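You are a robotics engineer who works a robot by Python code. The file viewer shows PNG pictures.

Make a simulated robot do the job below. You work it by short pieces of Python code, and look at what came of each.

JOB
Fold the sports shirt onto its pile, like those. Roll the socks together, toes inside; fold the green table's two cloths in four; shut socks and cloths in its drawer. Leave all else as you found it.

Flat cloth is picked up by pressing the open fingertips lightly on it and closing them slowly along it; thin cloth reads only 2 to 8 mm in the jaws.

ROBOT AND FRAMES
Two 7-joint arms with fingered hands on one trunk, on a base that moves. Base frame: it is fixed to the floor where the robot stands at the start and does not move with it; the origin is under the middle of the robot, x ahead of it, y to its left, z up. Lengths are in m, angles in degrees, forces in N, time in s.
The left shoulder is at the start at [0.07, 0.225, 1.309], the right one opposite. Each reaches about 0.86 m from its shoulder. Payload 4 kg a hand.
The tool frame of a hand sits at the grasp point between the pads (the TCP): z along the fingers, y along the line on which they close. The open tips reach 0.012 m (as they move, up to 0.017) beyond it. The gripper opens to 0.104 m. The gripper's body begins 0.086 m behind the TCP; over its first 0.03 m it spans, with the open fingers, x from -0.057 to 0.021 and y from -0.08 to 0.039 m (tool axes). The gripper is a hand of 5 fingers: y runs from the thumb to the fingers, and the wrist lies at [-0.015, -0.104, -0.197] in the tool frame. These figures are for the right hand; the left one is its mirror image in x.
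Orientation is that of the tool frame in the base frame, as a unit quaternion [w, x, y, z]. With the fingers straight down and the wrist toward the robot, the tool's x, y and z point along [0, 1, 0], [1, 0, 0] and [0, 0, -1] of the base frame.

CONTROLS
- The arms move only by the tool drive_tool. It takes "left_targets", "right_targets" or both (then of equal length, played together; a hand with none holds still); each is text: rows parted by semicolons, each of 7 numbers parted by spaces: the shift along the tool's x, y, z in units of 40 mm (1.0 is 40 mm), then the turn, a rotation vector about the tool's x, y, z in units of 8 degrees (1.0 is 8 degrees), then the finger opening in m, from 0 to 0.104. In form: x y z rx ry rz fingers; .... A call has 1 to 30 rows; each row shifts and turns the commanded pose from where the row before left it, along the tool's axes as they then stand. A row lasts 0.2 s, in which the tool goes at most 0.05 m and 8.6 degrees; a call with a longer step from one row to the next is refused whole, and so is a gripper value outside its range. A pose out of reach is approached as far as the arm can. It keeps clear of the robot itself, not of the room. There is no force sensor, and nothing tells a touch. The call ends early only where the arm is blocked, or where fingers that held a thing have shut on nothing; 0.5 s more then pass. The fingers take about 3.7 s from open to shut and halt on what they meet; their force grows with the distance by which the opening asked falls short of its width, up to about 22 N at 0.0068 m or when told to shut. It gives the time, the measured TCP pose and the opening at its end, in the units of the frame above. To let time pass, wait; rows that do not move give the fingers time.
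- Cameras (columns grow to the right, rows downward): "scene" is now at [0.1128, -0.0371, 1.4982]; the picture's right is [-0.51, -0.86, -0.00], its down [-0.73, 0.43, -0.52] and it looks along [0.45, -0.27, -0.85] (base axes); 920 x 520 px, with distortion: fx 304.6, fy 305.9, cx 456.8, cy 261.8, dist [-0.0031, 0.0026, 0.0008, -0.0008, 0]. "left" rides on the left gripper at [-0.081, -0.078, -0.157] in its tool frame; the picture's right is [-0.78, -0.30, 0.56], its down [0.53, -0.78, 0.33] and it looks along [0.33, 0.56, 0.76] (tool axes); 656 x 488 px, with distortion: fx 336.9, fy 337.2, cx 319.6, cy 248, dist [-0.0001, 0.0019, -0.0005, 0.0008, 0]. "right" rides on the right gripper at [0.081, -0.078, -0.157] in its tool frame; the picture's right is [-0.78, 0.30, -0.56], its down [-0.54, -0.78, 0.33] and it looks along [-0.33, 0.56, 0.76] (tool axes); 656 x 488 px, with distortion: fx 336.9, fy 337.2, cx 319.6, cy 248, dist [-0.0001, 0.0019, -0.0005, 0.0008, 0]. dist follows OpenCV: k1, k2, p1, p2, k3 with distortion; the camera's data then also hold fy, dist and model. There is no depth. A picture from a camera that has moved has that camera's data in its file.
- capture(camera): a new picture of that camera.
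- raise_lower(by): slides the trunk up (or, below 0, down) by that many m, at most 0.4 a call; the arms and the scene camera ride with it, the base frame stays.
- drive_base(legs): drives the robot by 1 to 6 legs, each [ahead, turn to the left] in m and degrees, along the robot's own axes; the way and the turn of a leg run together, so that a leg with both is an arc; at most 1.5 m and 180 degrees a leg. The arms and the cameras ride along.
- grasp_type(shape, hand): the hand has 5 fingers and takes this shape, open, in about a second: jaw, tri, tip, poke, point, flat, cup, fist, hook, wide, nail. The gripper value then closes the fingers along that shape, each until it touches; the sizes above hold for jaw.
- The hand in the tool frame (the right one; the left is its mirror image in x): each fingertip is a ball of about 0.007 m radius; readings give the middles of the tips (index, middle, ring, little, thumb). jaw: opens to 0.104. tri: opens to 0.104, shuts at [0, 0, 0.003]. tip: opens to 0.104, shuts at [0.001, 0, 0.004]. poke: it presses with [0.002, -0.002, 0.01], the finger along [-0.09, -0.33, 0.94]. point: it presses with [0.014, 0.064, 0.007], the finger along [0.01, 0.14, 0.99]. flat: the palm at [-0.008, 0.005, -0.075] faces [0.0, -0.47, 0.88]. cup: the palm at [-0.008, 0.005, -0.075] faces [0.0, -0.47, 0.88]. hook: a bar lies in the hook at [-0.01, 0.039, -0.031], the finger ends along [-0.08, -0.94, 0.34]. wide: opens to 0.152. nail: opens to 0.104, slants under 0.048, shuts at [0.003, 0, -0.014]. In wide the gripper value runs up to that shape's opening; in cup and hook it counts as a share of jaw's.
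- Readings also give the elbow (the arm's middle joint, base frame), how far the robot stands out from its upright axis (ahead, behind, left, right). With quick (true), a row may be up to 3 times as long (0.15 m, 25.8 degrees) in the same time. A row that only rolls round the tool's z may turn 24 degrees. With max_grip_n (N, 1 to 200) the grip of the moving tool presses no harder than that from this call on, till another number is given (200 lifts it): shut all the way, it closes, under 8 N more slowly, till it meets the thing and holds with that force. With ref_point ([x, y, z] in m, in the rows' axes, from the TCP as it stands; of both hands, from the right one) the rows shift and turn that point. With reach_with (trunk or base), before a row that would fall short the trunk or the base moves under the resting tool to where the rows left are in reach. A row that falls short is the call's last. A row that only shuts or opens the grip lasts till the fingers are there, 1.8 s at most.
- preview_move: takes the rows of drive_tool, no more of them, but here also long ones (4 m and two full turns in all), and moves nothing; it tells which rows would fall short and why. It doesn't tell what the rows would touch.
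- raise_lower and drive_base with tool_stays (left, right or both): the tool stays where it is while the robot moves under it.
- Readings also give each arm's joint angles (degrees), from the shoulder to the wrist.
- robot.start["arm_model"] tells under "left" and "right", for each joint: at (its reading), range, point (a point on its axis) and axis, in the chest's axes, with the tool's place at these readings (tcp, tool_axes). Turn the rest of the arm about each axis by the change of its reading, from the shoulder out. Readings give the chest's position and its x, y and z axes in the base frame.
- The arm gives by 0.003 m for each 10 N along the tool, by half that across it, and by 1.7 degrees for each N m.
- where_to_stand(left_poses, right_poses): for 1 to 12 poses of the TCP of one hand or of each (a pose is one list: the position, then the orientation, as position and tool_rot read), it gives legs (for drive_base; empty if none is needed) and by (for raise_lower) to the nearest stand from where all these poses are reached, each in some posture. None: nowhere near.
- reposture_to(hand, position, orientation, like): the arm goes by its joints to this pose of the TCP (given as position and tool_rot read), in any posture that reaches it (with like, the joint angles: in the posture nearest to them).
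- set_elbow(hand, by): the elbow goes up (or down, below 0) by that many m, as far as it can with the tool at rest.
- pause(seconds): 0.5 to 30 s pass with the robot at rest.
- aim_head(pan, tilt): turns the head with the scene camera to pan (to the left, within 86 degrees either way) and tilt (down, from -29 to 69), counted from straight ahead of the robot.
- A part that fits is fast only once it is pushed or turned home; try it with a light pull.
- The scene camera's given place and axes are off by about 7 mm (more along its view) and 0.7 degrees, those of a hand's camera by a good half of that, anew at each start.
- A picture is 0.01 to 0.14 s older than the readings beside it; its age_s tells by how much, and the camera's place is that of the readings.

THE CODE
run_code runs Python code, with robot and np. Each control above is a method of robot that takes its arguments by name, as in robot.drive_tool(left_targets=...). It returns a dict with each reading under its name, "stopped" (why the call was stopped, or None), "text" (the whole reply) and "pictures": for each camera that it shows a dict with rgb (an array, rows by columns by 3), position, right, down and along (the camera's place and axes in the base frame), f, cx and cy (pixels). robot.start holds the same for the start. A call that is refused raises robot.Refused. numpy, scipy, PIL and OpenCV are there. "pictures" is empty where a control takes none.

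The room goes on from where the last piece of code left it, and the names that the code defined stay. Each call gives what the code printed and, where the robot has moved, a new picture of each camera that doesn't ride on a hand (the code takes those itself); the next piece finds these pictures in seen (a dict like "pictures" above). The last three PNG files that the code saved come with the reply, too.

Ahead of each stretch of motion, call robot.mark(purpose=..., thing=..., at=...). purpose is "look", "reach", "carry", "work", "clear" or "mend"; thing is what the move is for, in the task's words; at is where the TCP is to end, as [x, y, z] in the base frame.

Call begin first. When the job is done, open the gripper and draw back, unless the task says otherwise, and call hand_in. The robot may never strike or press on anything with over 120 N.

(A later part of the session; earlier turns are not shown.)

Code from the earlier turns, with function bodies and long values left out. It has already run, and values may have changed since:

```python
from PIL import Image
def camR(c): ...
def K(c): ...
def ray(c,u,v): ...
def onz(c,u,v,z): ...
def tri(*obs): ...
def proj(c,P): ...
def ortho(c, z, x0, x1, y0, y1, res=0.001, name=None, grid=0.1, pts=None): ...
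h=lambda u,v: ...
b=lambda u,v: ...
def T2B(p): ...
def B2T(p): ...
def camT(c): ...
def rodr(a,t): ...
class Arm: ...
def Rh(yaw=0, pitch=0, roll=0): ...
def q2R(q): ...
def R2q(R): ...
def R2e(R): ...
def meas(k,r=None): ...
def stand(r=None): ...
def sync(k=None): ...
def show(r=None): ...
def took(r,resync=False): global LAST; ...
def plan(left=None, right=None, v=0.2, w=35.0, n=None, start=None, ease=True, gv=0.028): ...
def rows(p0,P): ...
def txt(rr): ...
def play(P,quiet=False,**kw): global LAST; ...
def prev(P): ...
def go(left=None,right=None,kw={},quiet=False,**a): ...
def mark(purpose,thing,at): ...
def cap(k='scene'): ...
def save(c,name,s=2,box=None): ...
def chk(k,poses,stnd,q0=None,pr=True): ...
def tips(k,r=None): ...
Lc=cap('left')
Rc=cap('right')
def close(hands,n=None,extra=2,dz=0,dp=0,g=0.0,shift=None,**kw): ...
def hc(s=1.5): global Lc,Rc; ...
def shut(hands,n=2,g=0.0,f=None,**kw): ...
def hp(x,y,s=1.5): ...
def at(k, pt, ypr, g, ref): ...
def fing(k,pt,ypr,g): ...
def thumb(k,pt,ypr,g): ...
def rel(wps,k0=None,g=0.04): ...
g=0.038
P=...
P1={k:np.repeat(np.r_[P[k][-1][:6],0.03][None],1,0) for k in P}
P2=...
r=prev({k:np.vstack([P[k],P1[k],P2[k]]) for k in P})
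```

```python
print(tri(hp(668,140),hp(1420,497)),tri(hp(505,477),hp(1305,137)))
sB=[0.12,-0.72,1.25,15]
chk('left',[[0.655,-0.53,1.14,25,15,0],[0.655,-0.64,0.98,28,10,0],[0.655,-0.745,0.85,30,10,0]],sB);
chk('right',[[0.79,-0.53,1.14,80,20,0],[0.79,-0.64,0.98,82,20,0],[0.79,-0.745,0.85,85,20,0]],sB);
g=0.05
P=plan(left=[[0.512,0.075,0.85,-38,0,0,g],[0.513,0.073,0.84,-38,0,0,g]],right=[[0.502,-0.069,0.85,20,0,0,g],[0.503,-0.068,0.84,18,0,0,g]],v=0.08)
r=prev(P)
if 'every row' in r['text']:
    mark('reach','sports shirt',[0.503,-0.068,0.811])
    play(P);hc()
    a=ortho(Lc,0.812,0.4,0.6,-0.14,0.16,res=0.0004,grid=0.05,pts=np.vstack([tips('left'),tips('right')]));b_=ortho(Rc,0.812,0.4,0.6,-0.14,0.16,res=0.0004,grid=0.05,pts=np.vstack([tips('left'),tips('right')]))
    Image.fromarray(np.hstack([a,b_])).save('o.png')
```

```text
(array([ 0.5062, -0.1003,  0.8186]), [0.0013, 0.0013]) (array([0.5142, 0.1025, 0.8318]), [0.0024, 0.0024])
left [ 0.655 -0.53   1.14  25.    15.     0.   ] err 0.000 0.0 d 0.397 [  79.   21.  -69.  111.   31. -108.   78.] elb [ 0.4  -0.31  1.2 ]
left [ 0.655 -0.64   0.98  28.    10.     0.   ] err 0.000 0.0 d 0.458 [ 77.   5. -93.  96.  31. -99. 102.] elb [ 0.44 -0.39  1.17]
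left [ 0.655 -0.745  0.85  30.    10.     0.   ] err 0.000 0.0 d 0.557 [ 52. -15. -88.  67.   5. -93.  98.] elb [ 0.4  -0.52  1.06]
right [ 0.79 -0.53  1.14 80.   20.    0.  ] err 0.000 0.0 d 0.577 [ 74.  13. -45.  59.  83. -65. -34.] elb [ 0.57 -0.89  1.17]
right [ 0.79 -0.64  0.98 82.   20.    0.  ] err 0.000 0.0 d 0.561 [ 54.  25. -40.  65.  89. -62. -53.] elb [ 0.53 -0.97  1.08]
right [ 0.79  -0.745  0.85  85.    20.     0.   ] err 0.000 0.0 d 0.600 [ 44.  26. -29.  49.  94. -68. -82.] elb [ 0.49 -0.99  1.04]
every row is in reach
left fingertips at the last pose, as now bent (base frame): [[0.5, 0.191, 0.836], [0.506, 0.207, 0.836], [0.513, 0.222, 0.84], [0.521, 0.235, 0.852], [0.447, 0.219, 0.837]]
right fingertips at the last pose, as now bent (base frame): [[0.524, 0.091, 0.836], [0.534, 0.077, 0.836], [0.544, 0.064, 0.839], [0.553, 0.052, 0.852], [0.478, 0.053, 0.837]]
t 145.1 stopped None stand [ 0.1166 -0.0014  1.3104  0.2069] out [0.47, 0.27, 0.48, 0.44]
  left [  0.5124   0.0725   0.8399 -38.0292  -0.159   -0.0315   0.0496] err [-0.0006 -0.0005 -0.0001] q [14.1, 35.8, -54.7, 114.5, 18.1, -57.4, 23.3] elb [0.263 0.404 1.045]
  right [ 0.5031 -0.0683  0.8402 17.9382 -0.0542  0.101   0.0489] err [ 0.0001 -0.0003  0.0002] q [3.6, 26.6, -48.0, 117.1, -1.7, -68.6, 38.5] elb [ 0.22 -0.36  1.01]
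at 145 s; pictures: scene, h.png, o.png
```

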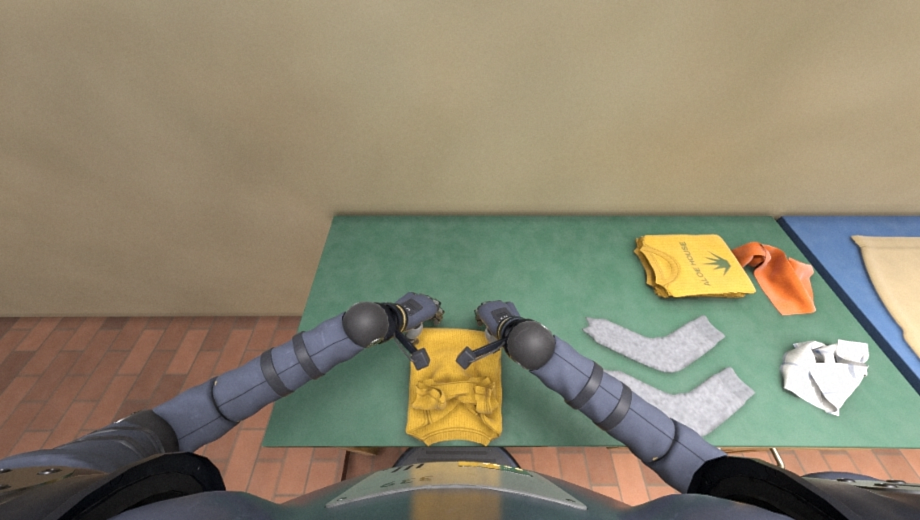

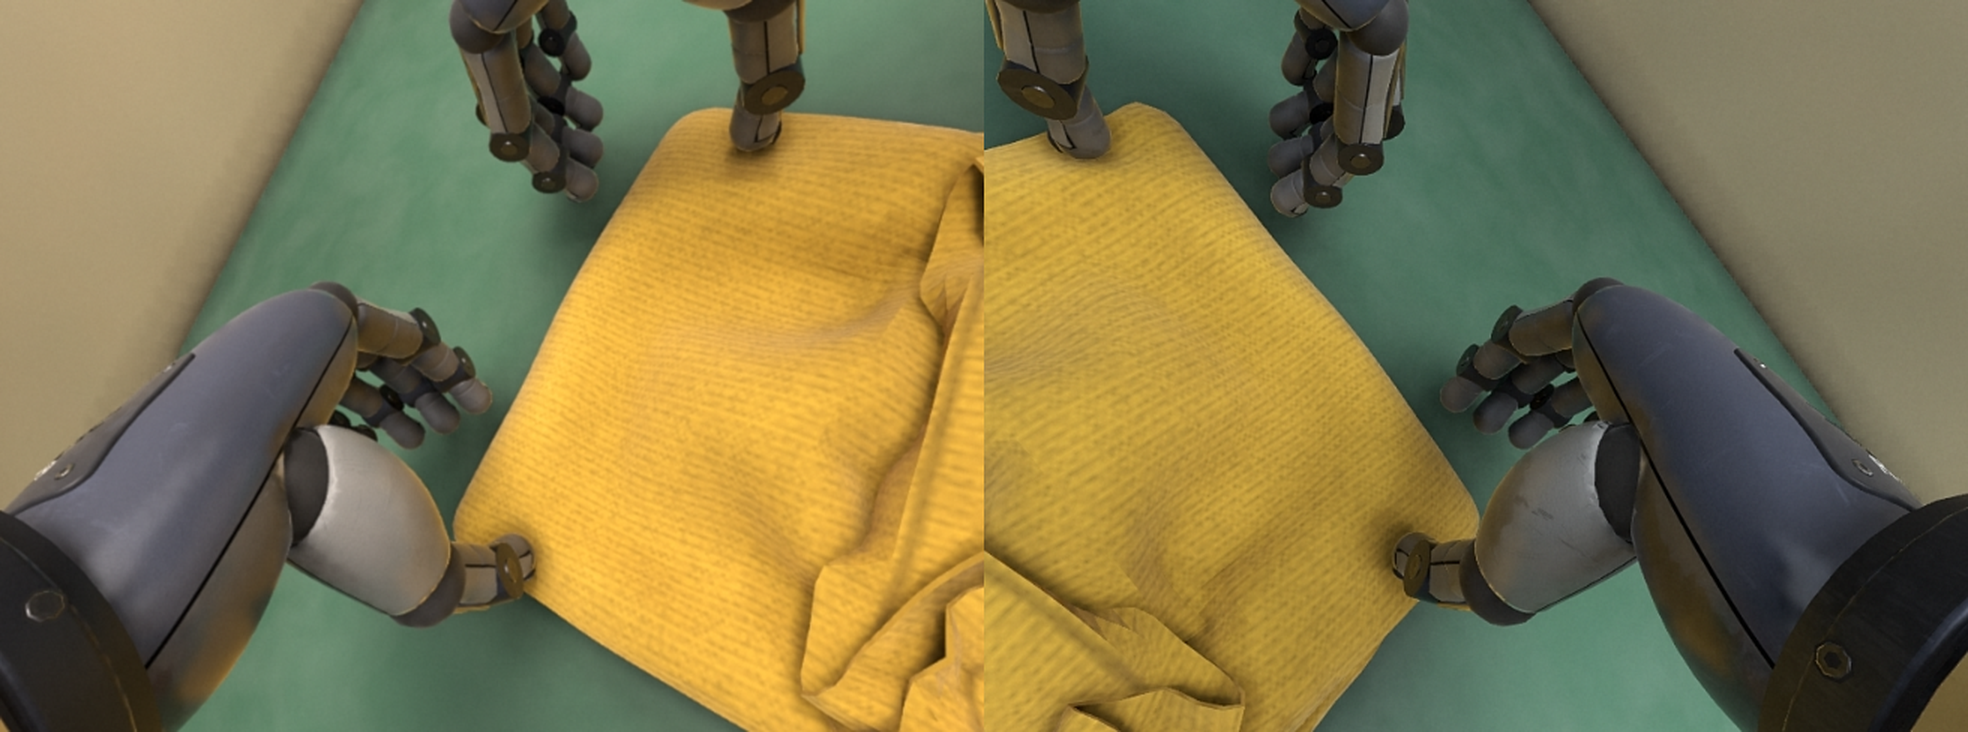

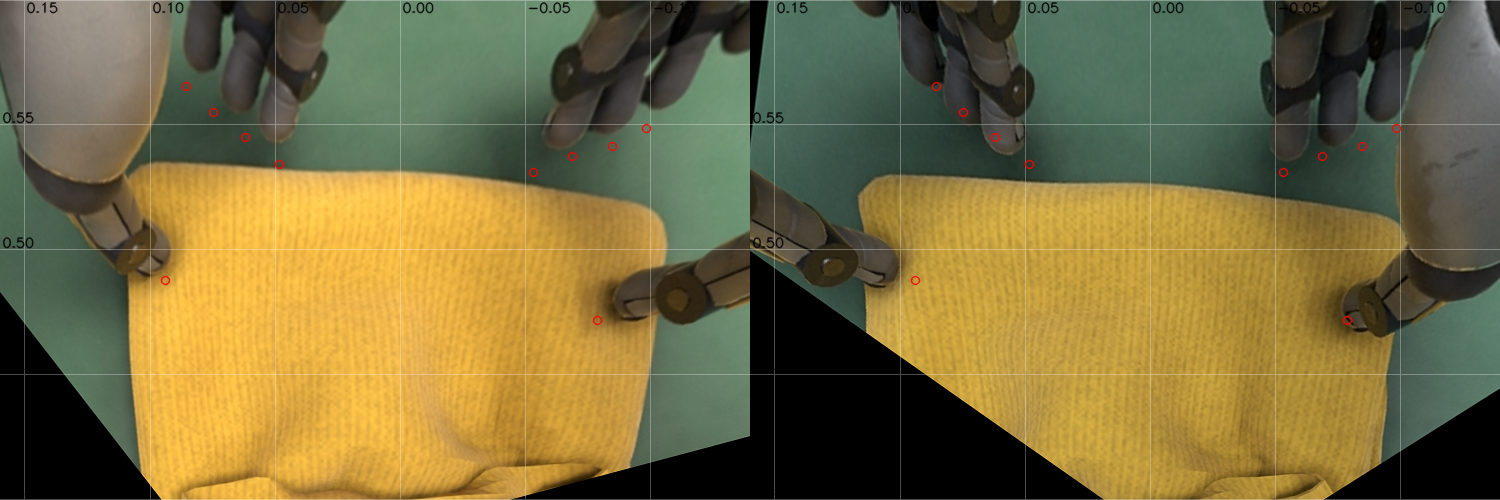

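```python
go(left=[[0.511,0.073,0.8115,-38,0,0,g]],right=[[0.497,-0.068,0.8115,18,0,0,g]],v=0.05,quiet=True)
shut(['left','right'],n=3,f=7.5)
mark('carry','sports shirt',[0.48,-0.068,1.14])
go(left=[[0.507,0.073,0.85,-38,0,0,0],[0.49,0.073,0.93,-38,4,0,0]],right=[[0.497,-0.068,0.85,18,0,0,0],[0.487,-0.069,0.93,18,4,0,0]],v=0.09)
hc()
```

```text
t 149.7 stopped None stand [ 0.1139 -0.0015  1.3104  0.2069] out [0.45, 0.27, 0.48, 0.44]
  left [  0.5097   0.0719   0.8166 -37.8699  -0.1904   0.1278   0.    ] err [-0.0013 -0.0011  0.0051] q [12.9, 34.8, -55.3, 110.6, 16.5, -53.9, 22.9] elb [0.259 0.399 1.04 ]
  right [ 0.4957 -0.0665  0.8175 18.0936 -0.2091  0.1479  0.0036] err [-0.0013  0.0015  0.006 ] q [2.6, 26.6, -49.4, 113.8, -3.3, -64.8, 40.0] elb [ 0.215 -0.36   1.01 ]
left tips [[-0.006, -0.0007, 0.0028], [0.0119, -0.0006, 0.0041], [0.0275, -0.0001, 0.0016], [0.0429, 0.0025, -0.0123], [0.0002, -0.0218, 0.0023]]
right tips [[0.0065, 0.0004, 0.0026], [-0.0104, 0.0, 0.0036], [-0.028, 0.0004, -0.0002], [-0.0428, 0.0021, -0.011], [-0.0017, -0.0235, 0.0028]]
t 152.0 stopped None stand [ 0.1169 -0.0016  1.3099  0.2069] out [0.43, 0.27, 0.5, 0.44]
  left [  0.4899   0.0727   0.9303 -37.8667   3.6549  -0.1067   0.    ] err [-0.0001 -0.0003  0.0003] q [14.1, 39.9, -50.5, 131.7, 19.3, -67.9, 27.1] elb [0.261 0.423 1.058]
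  right [ 0.4873 -0.069   0.9304 17.7824  3.8964  0.0161  0.0004] err [0.0003 0.     0.0004] q [4.9, 28.0, -47.3, 133.4, -1.9, -81.6, 38.6] elb [ 0.227 -0.369  1.014]
at 152 s; pictures: scene, h.png
```

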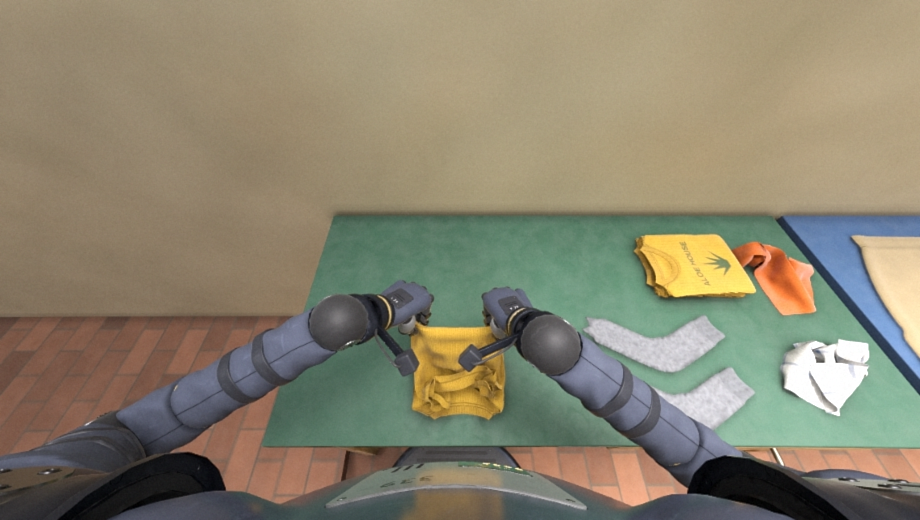

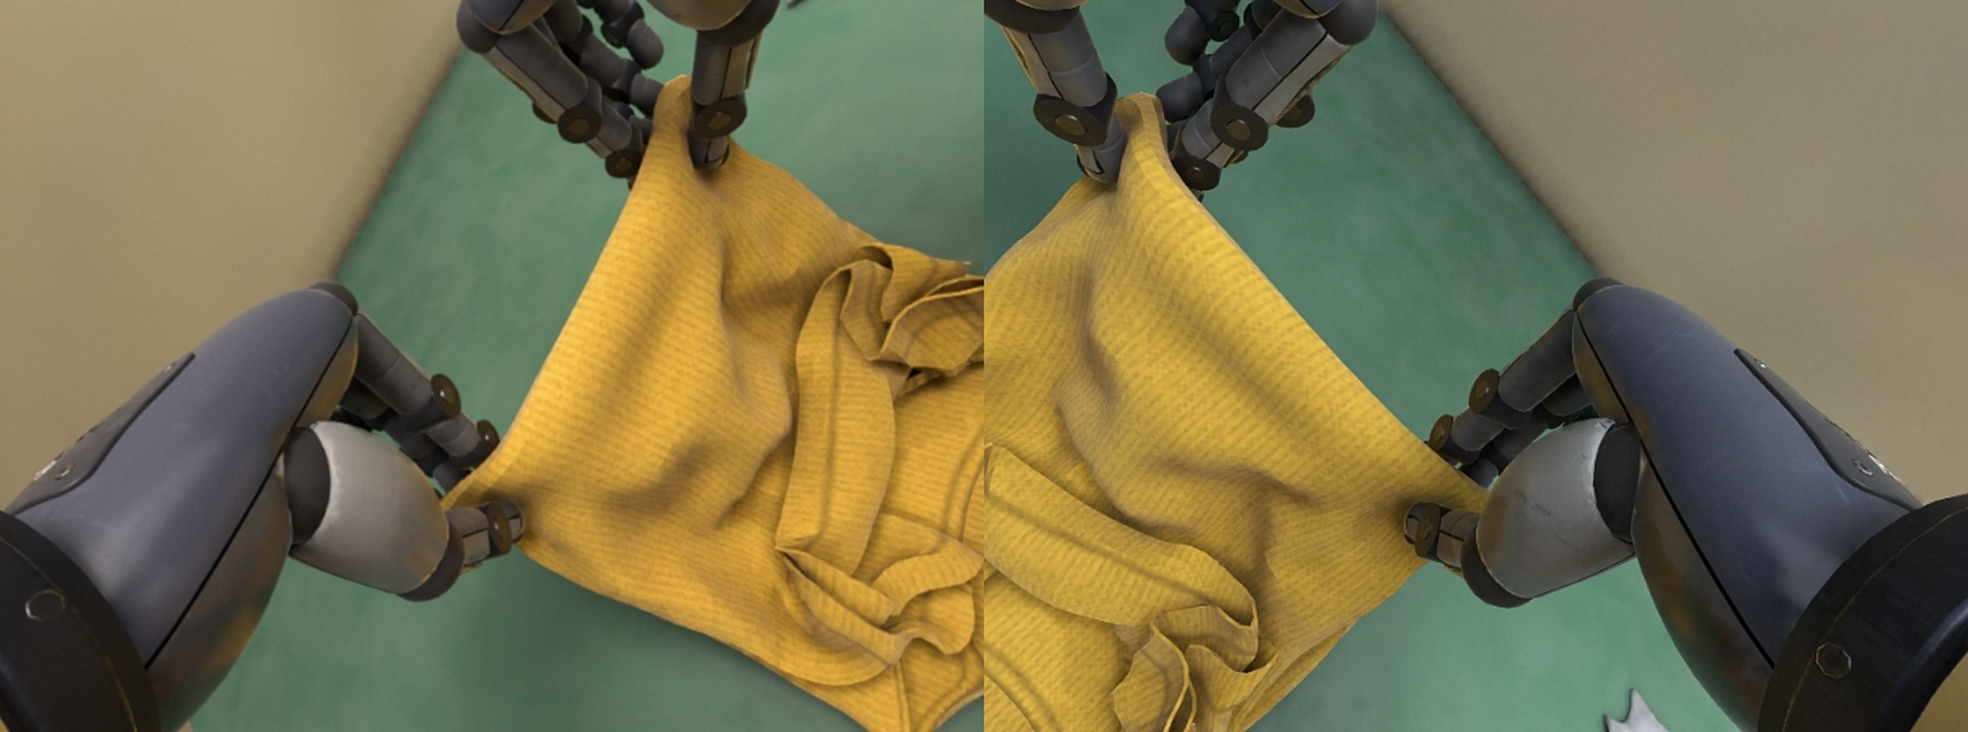

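```python
P=plan(left=[[0.52,0.073,1.03,-38,10,0,0],[0.60,0.073,1.13,-38,15,0,0]],right=[[0.518,-0.069,1.03,20,10,0,0],[0.598,-0.069,1.13,22,15,0,0]],v=0.11)
r=prev(P)
if 'every row' in r['text']:
    play(P);hc();S=cap();save(S,'s.png',5,(340,130,580,350))
```

```text
every row is in reach
left fingertips at the last pose, as now bent (base frame): [[0.556, 0.225, 1.127], [0.563, 0.243, 1.126], [0.569, 0.257, 1.129], [0.574, 0.272, 1.142], [0.541, 0.239, 1.122]]
right fingertips at the last pose, as now bent (base frame): [[0.591, 0.1, 1.128], [0.602, 0.086, 1.127], [0.612, 0.072, 1.13], [0.62, 0.059, 1.143], [0.579, 0.082, 1.122]]
t 155.4 stopped None stand [ 0.1167 -0.0012  1.3102  0.2069] out [0.53, 0.27, 0.48, 0.4]
  left [  0.6003   0.0727   1.1298 -37.9337  14.7855  -0.2294   0.    ] err [ 0.0003 -0.0003 -0.0002] q [41.7, 35.6, -37.0, 129.7, 44.7, -79.7, 24.6] elb [0.38  0.407 1.115]
  right [ 0.5987 -0.0687  1.1306 21.8277 14.956   0.0818  0.0003] err [0.0007 0.0003 0.0006] q [34.6, 19.8, -32.4, 133.5, 21.4, -98.5, 29.1] elb [ 0.38  -0.327  1.061]
at 156 s; pictures: scene, h.png, s.png
```

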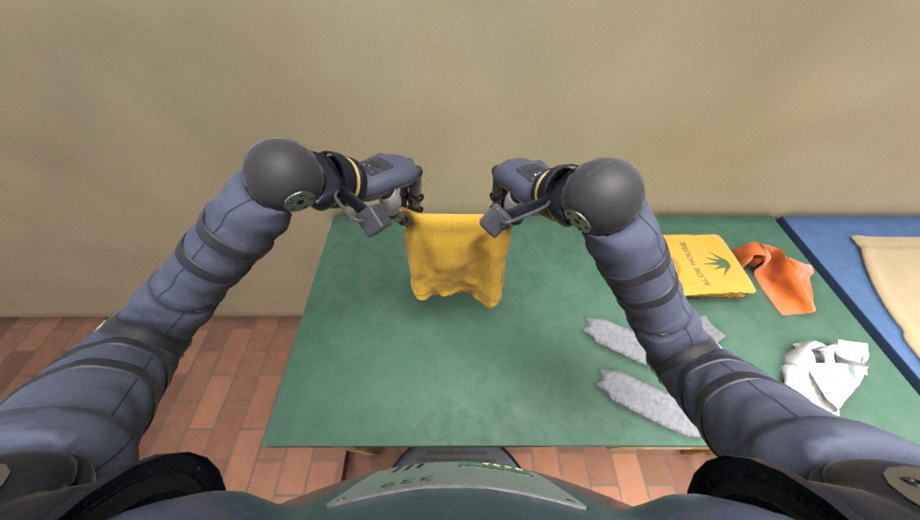

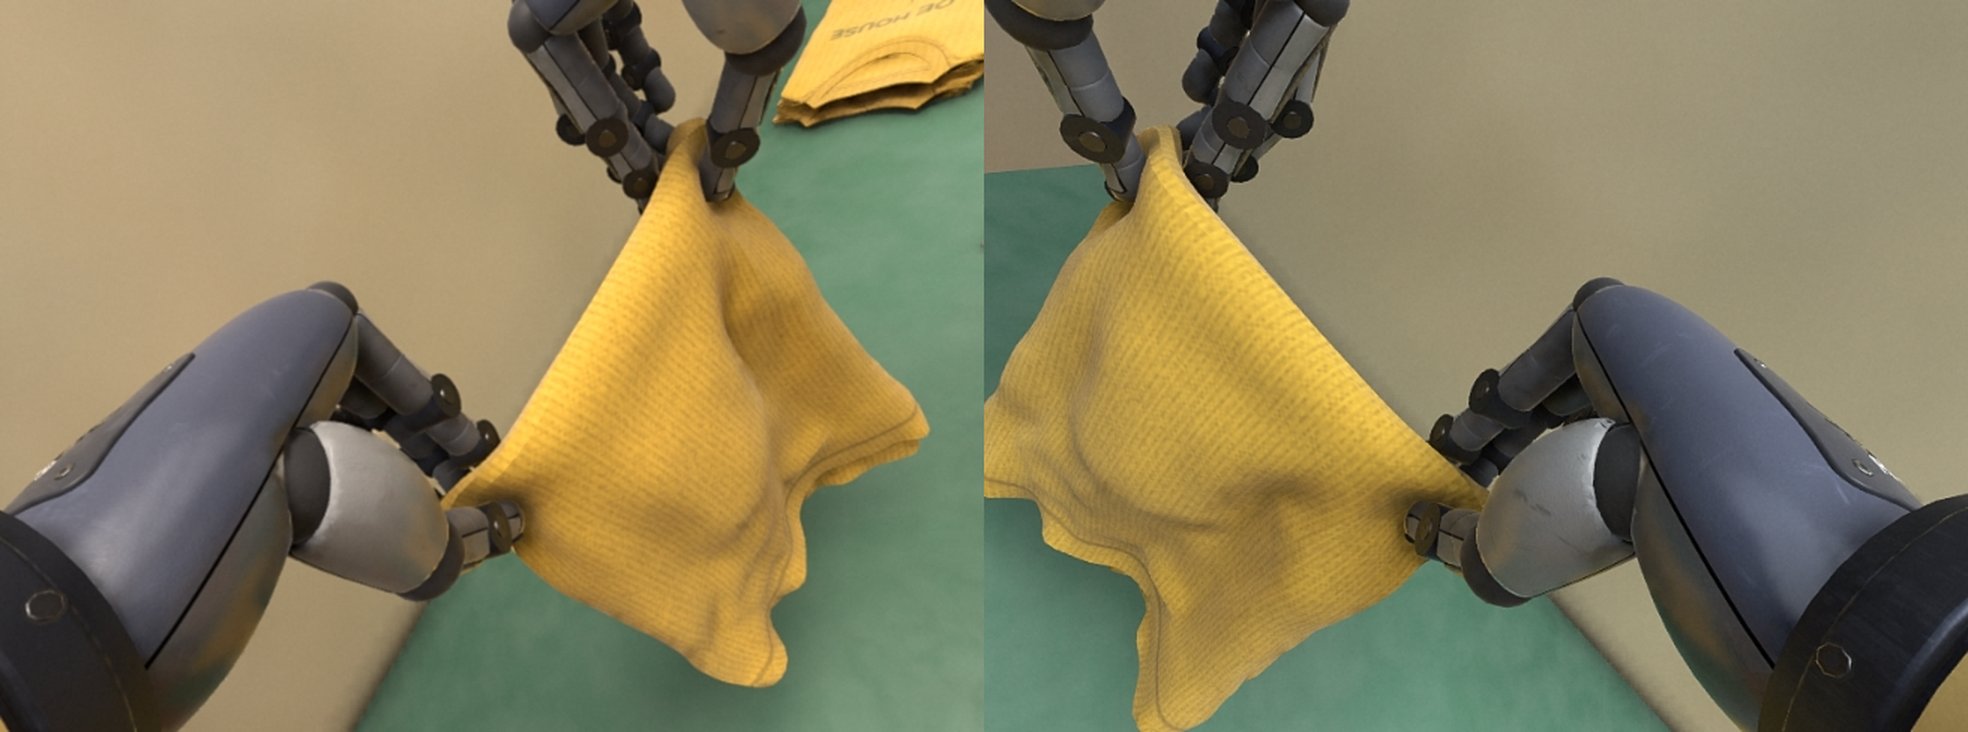

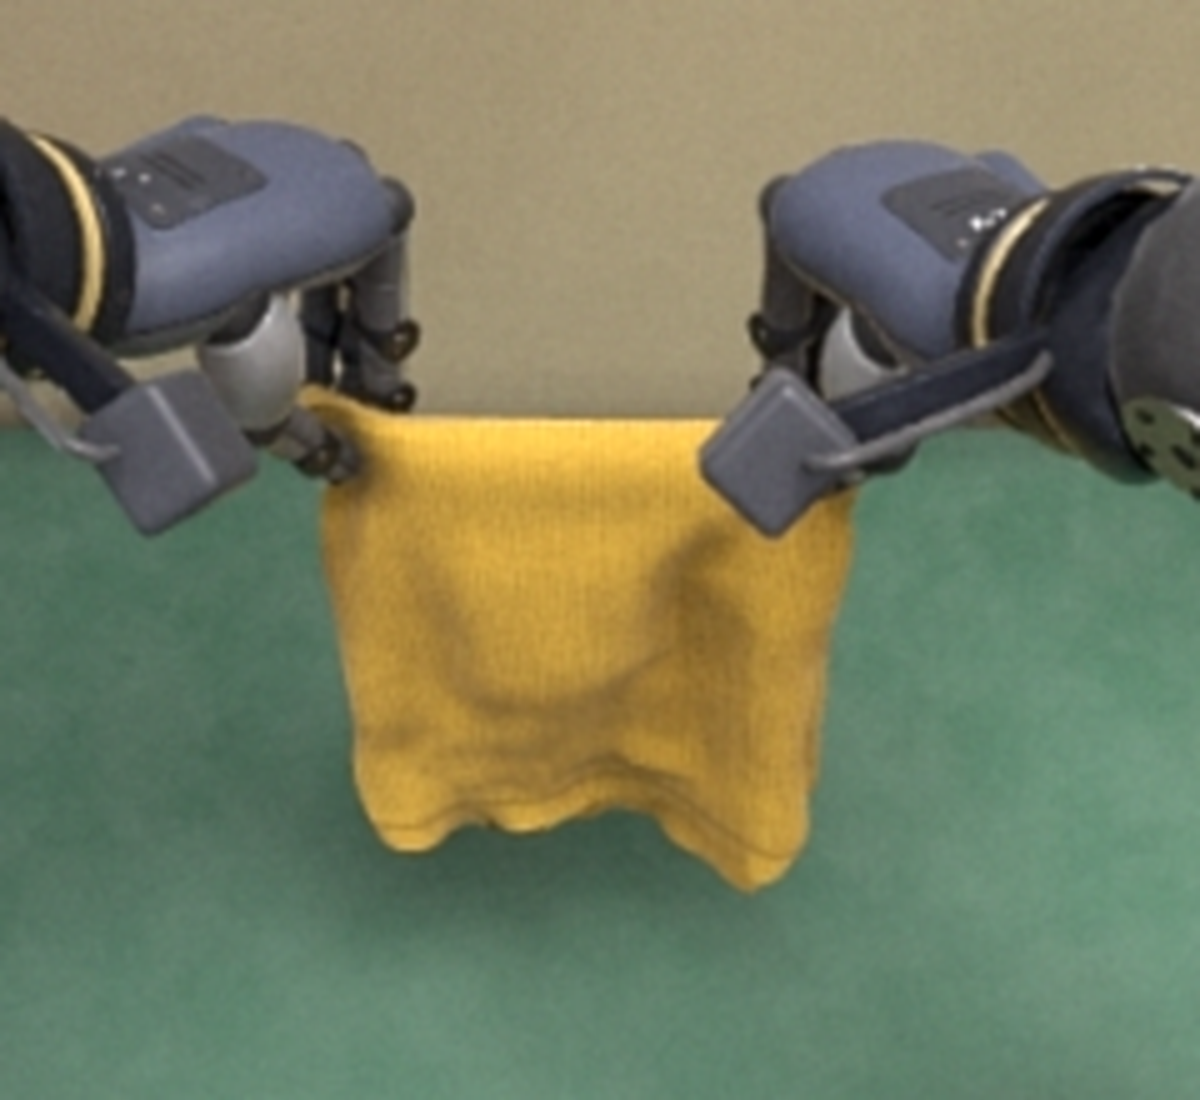

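```python
mark('carry','sports shirt',[0.59,-0.6,1.13])
took(robot.drive_base(legs=[[0,-90.2],[0.72,0],[0,105]]),True)
hc();S=cap();ortho(S,0.826,0.25,0.95,-1.1,-0.25,res=0.0007,name='o.png',grid=0.05);
```

```text
t 168.3 stopped None stand [ 0.1105 -0.7192  1.3102 14.8783] out [0.53, 0.27, 0.48, 0.4]
  left [  0.5596  -0.5254   1.1299 -23.1871  14.9948  -0.1468   0.    ] err [0. 0. 0.] q [41.6, 35.6, -37.0, 129.8, 44.5, -79.7, 24.7] elb [ 0.262 -0.257  1.115]
  right [ 0.5934 -0.6629  1.13   36.3397 14.905   0.1557  0.    ] err [0. 0. 0.] q [34.5, 19.9, -32.4, 133.7, 21.3, -98.6, 29.2] elb [ 0.447 -0.968  1.061]
at 169 s; pictures: scene, h.png, o.png
```

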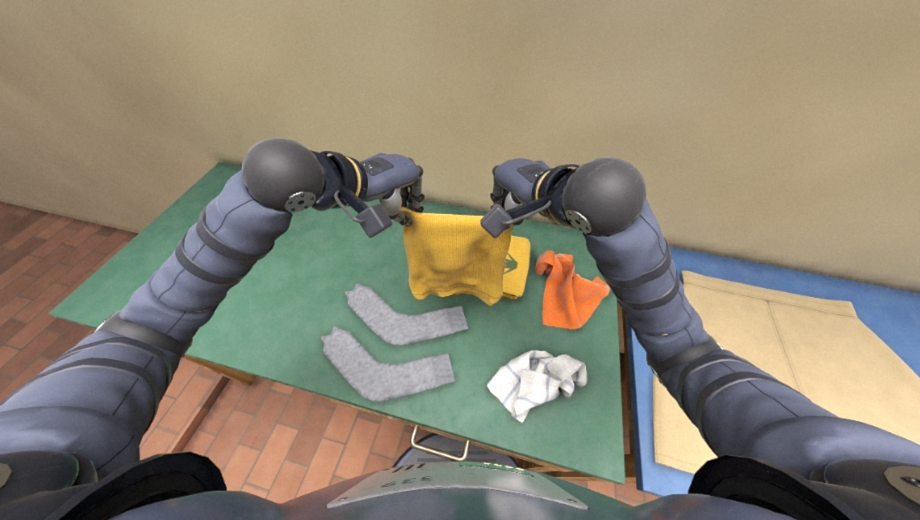

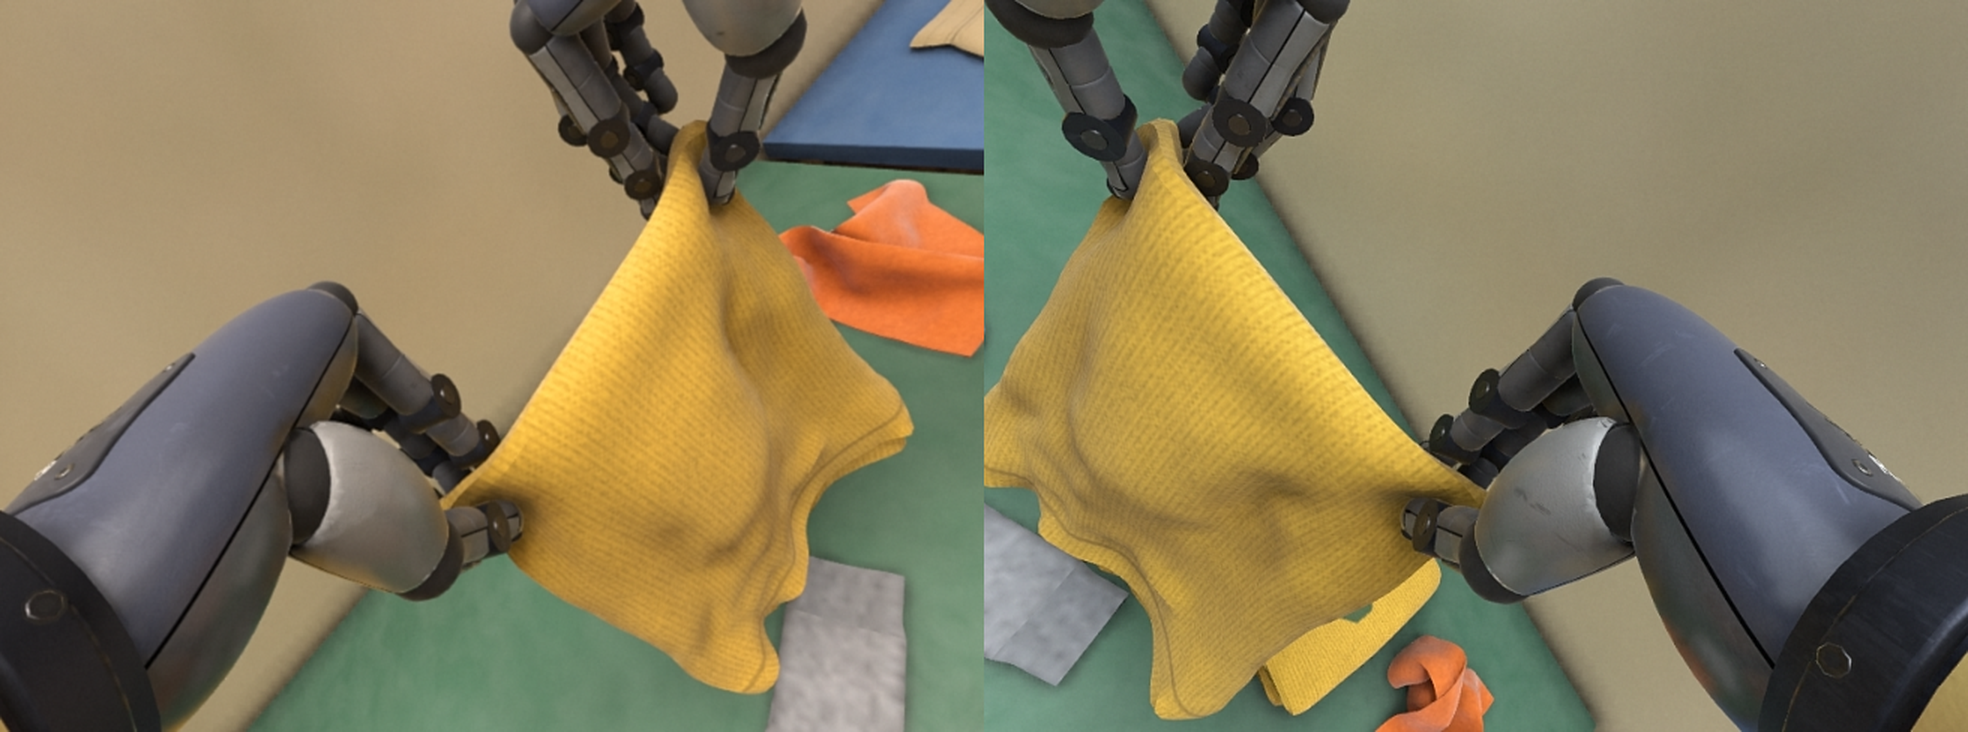

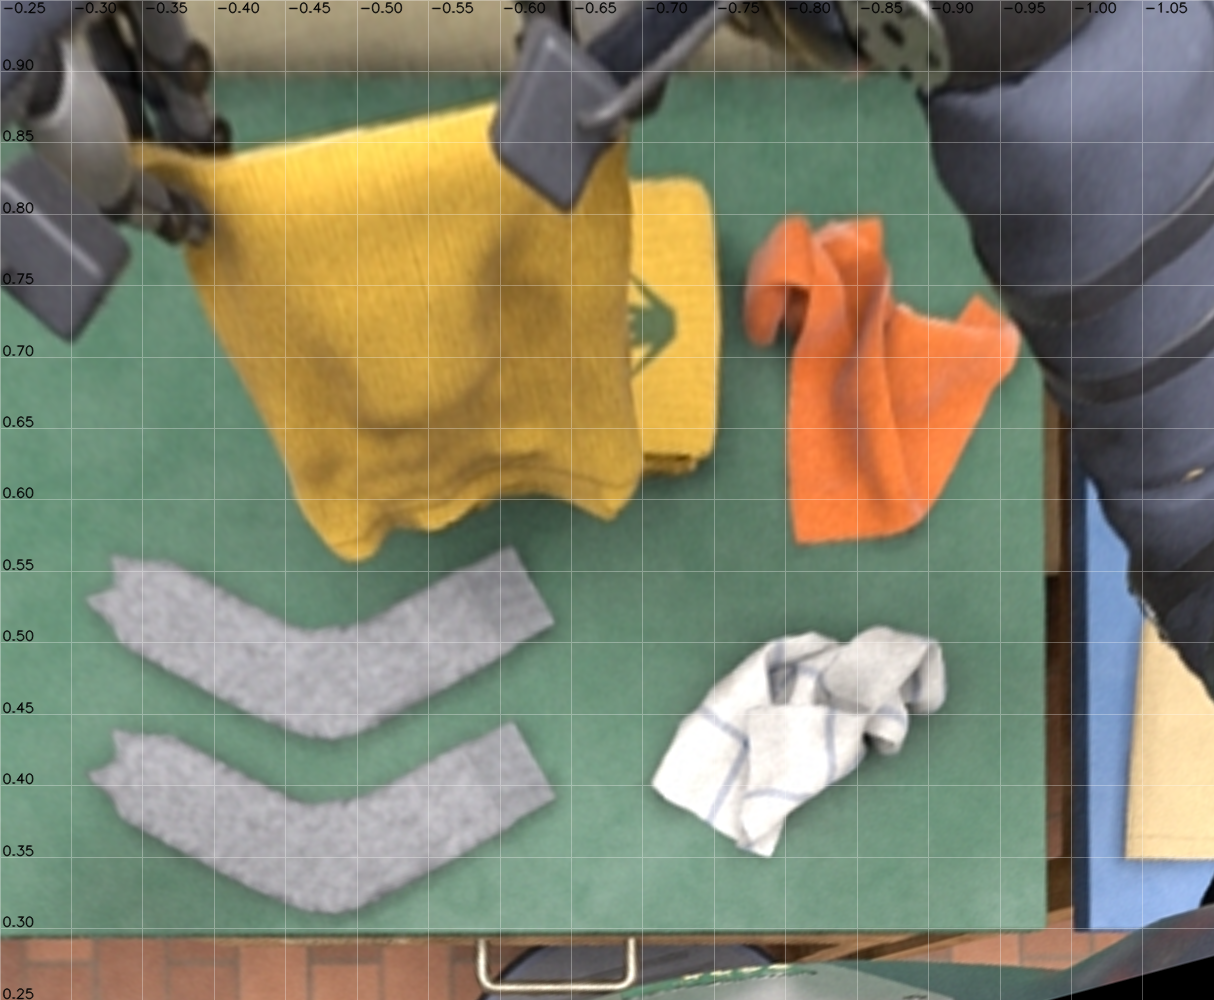

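```python
save(S,'s.png',8,(470,220,620,340))
print(onz(*hp(1295,712),0.824),onz(*hp(1437,565),0.824))
def pair(c,ang,z,yl,yr,pl,pr,sep=0.1425,zl=0):
    d=np.array([-np.sin(np.radians(ang)),np.cos(np.radians(ang))])*sep/2
    return [c[0]+d[0],c[1]+d[1],z+zl,yl,pl,0,0],[c[0]-d[0],c[1]-d[1],z,yr,pr,0,0]
W=[pair((0.63,-0.55),40,1.125,-8,52,15,17),pair((0.69,-0.50),68,1.115,10,70,15,19),pair((0.722,-0.47),90,1.10,22,82,15,20)]
P=plan(left=[w[0] for w in W],right=[w[1] for w in W],v=0.11,w=25)
W2=[pair((0.722,v),90,z,yl,84,pl,pr) for v,z,yl,pl,pr in [(-0.515,1.05,23,15,20),(-0.58,0.99,25,15,21),(-0.66,0.915,27,15,23),(-0.735,0.853,28,15,25)]]
P2=plan(start={k:P[k][-1] for k in P},left=[w[0] for w in W2],right=[w[1] for w in W2],v=0.09)
print(np.linalg.norm(P['left'][:,:3]-P['right'][:,:3],axis=1))
r=prev({k:np.vstack([P[k],P2[k]]) for k in P})
```

```text
[ 0.6224 -0.7456  0.824 ] [ 0.8092 -0.7301  0.824 ]
[0.1416 0.1416 0.1418 0.1421 0.1424 0.1426 0.143  0.1433 0.1434 0.1431 0.1424 0.1418 0.1416 0.1421 0.1425]
every row is in reach
left fingertips at the last pose, as now bent (base frame): [[0.829, -0.537, 0.85], [0.815, -0.524, 0.849], [0.805, -0.512, 0.852], [0.793, -0.502, 0.865], [0.811, -0.545, 0.845]]
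right fingertips at the last pose, as now bent (base frame): [[0.954, -0.493, 0.851], [0.972, -0.491, 0.85], [0.989, -0.491, 0.853], [1.004, -0.49, 0.865], [0.962, -0.511, 0.842]]
at 169 s; pictures: scene, s.png
```

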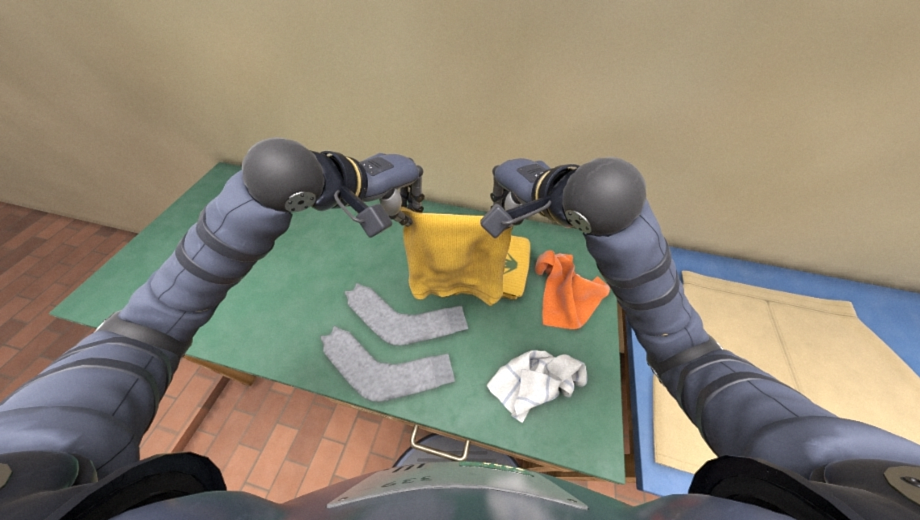

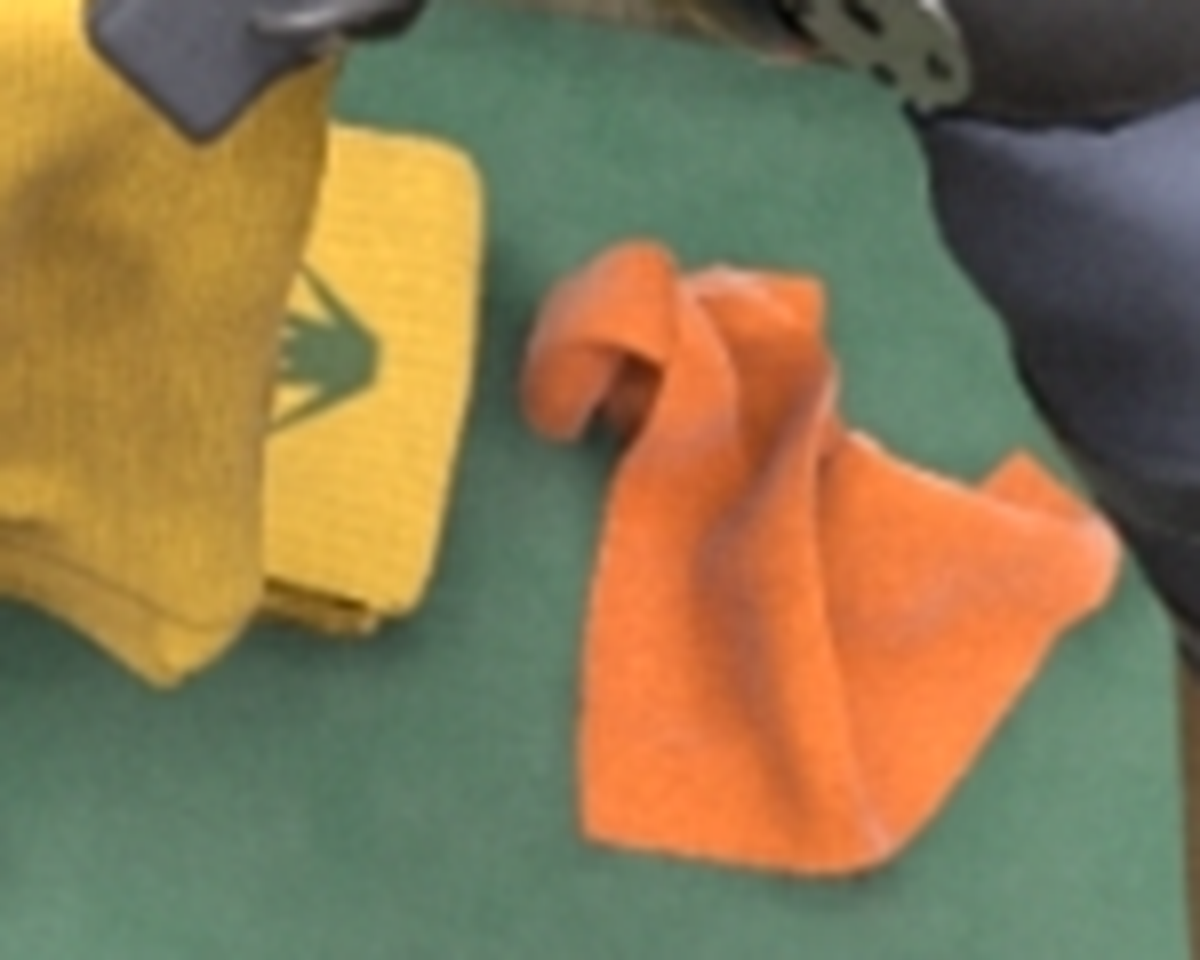

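```python
UC=0.718
W=[pair((0.63,-0.55),40,1.125,-8,52,15,17),pair((0.69,-0.50),68,1.11,10,70,15,19),pair((UC,-0.47),90,1.09,22,82,15,20)]
mark('carry','sports shirt',[0.79,-0.735,0.853])
go(left=[w[0] for w in W],right=[w[1] for w in W],v=0.10,w=22)
hc();S=cap();save(S,'s.png',5,(330,130,600,350))
```

```text
t 173.1 stopped None stand [ 0.1104 -0.7189  1.3102 14.8243] out [0.78, 0.27, 0.4, 0.31]
  left [ 0.6475 -0.4692  1.09   22.2102 15.0125 -0.0722  0.    ] err [ 0.0007  0.0008 -0.    ] q [43.9, 21.2, -45.2, 113.3, 5.1, -96.7, 53.0] elb [ 0.313 -0.323  1.095]
  right [ 0.789  -0.4698  1.0891 82.0938 19.8455 -0.0656  0.    ] err [-0.0002  0.0002 -0.0009] q [67.6, -2.6, -33.4, 38.0, 72.5, -60.9, -52.5] elb [ 0.529 -0.814  1.2  ]
at 174 s; pictures: scene, h.png, s.png
```

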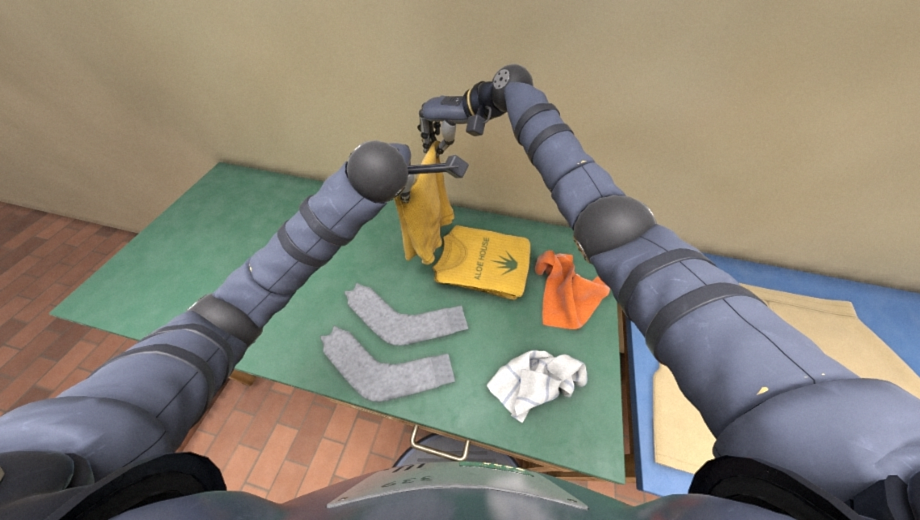

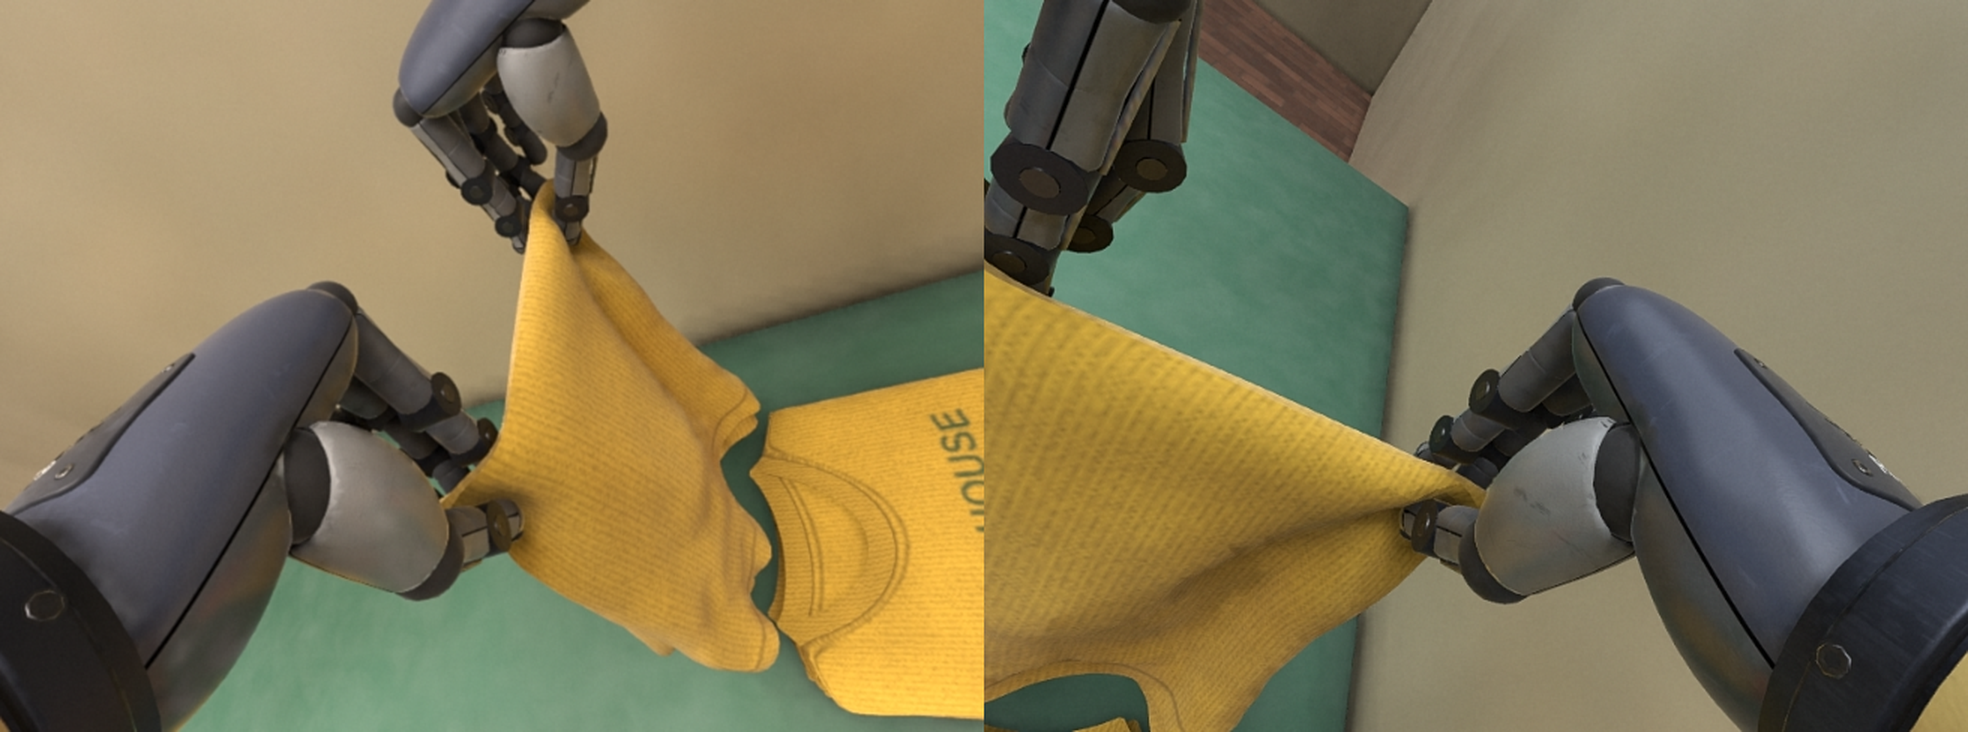

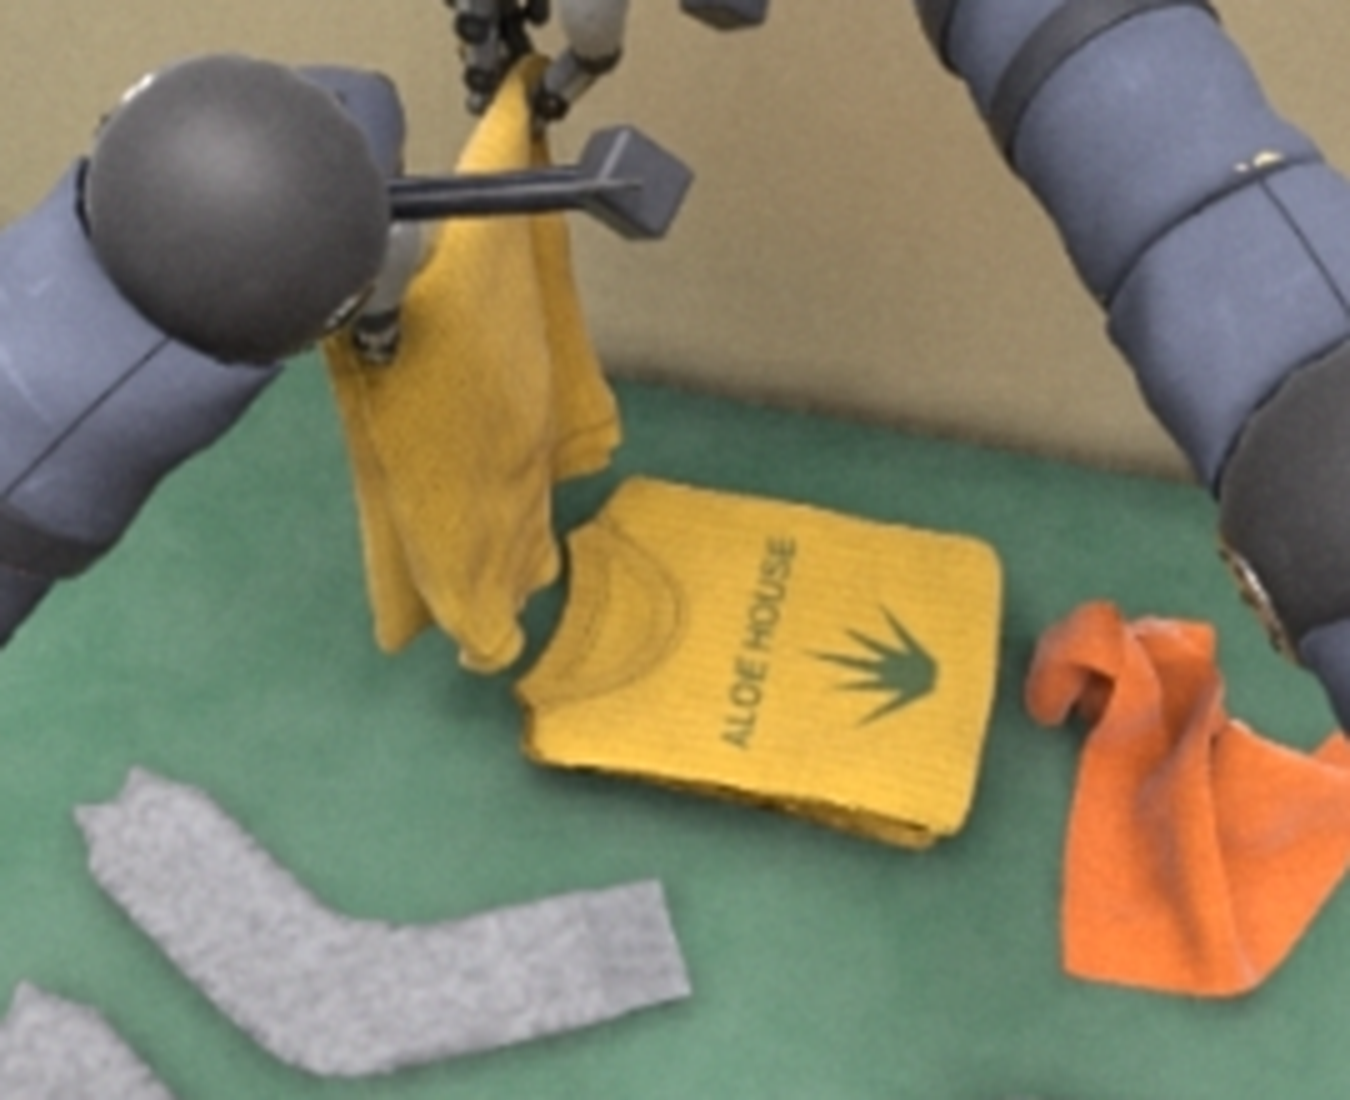

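```python
sp=lambda x,y,s=5,o=(330,130):(S,o[0]+(x+.5)/s-.5,o[1]+(y+.5)/s-.5)
print('near hem',tri(hp(765,668),sp(490,670)))
print('far hem',tri(hp(759,410),sp(619,437)))
print('shoulder',tri(hp(668,655),sp(385,650)))
print('pile collar tips',tri(hp(750,470),sp(570,533)),tri(hp(773,622),sp(515,690)))
print('pile corner',tri(hp(770,413),sp(633,477)))
ortho(S,0.826,0.55,0.9,-0.85,-0.4,res=0.0005,name='o.png',grid=0.05);
```

```text
near hem (array([ 0.6134, -0.5139,  0.9075]), [0.0009, 0.0009])
far hem (array([ 0.7331, -0.5418,  0.9522]), [0.0024, 0.0024])
shoulder (array([ 0.6171, -0.4597,  0.8976]), [0.0026, 0.0026])
pile collar tips (array([ 0.7426, -0.5118,  0.8586]), [0.0011, 0.0011]) (array([ 0.6489, -0.5081,  0.838 ]), [0.0013, 0.0013])
pile corner (array([ 0.776 , -0.5358,  0.8748]), [0.0039, 0.0039])
at 174 s; pictures: o.png
```

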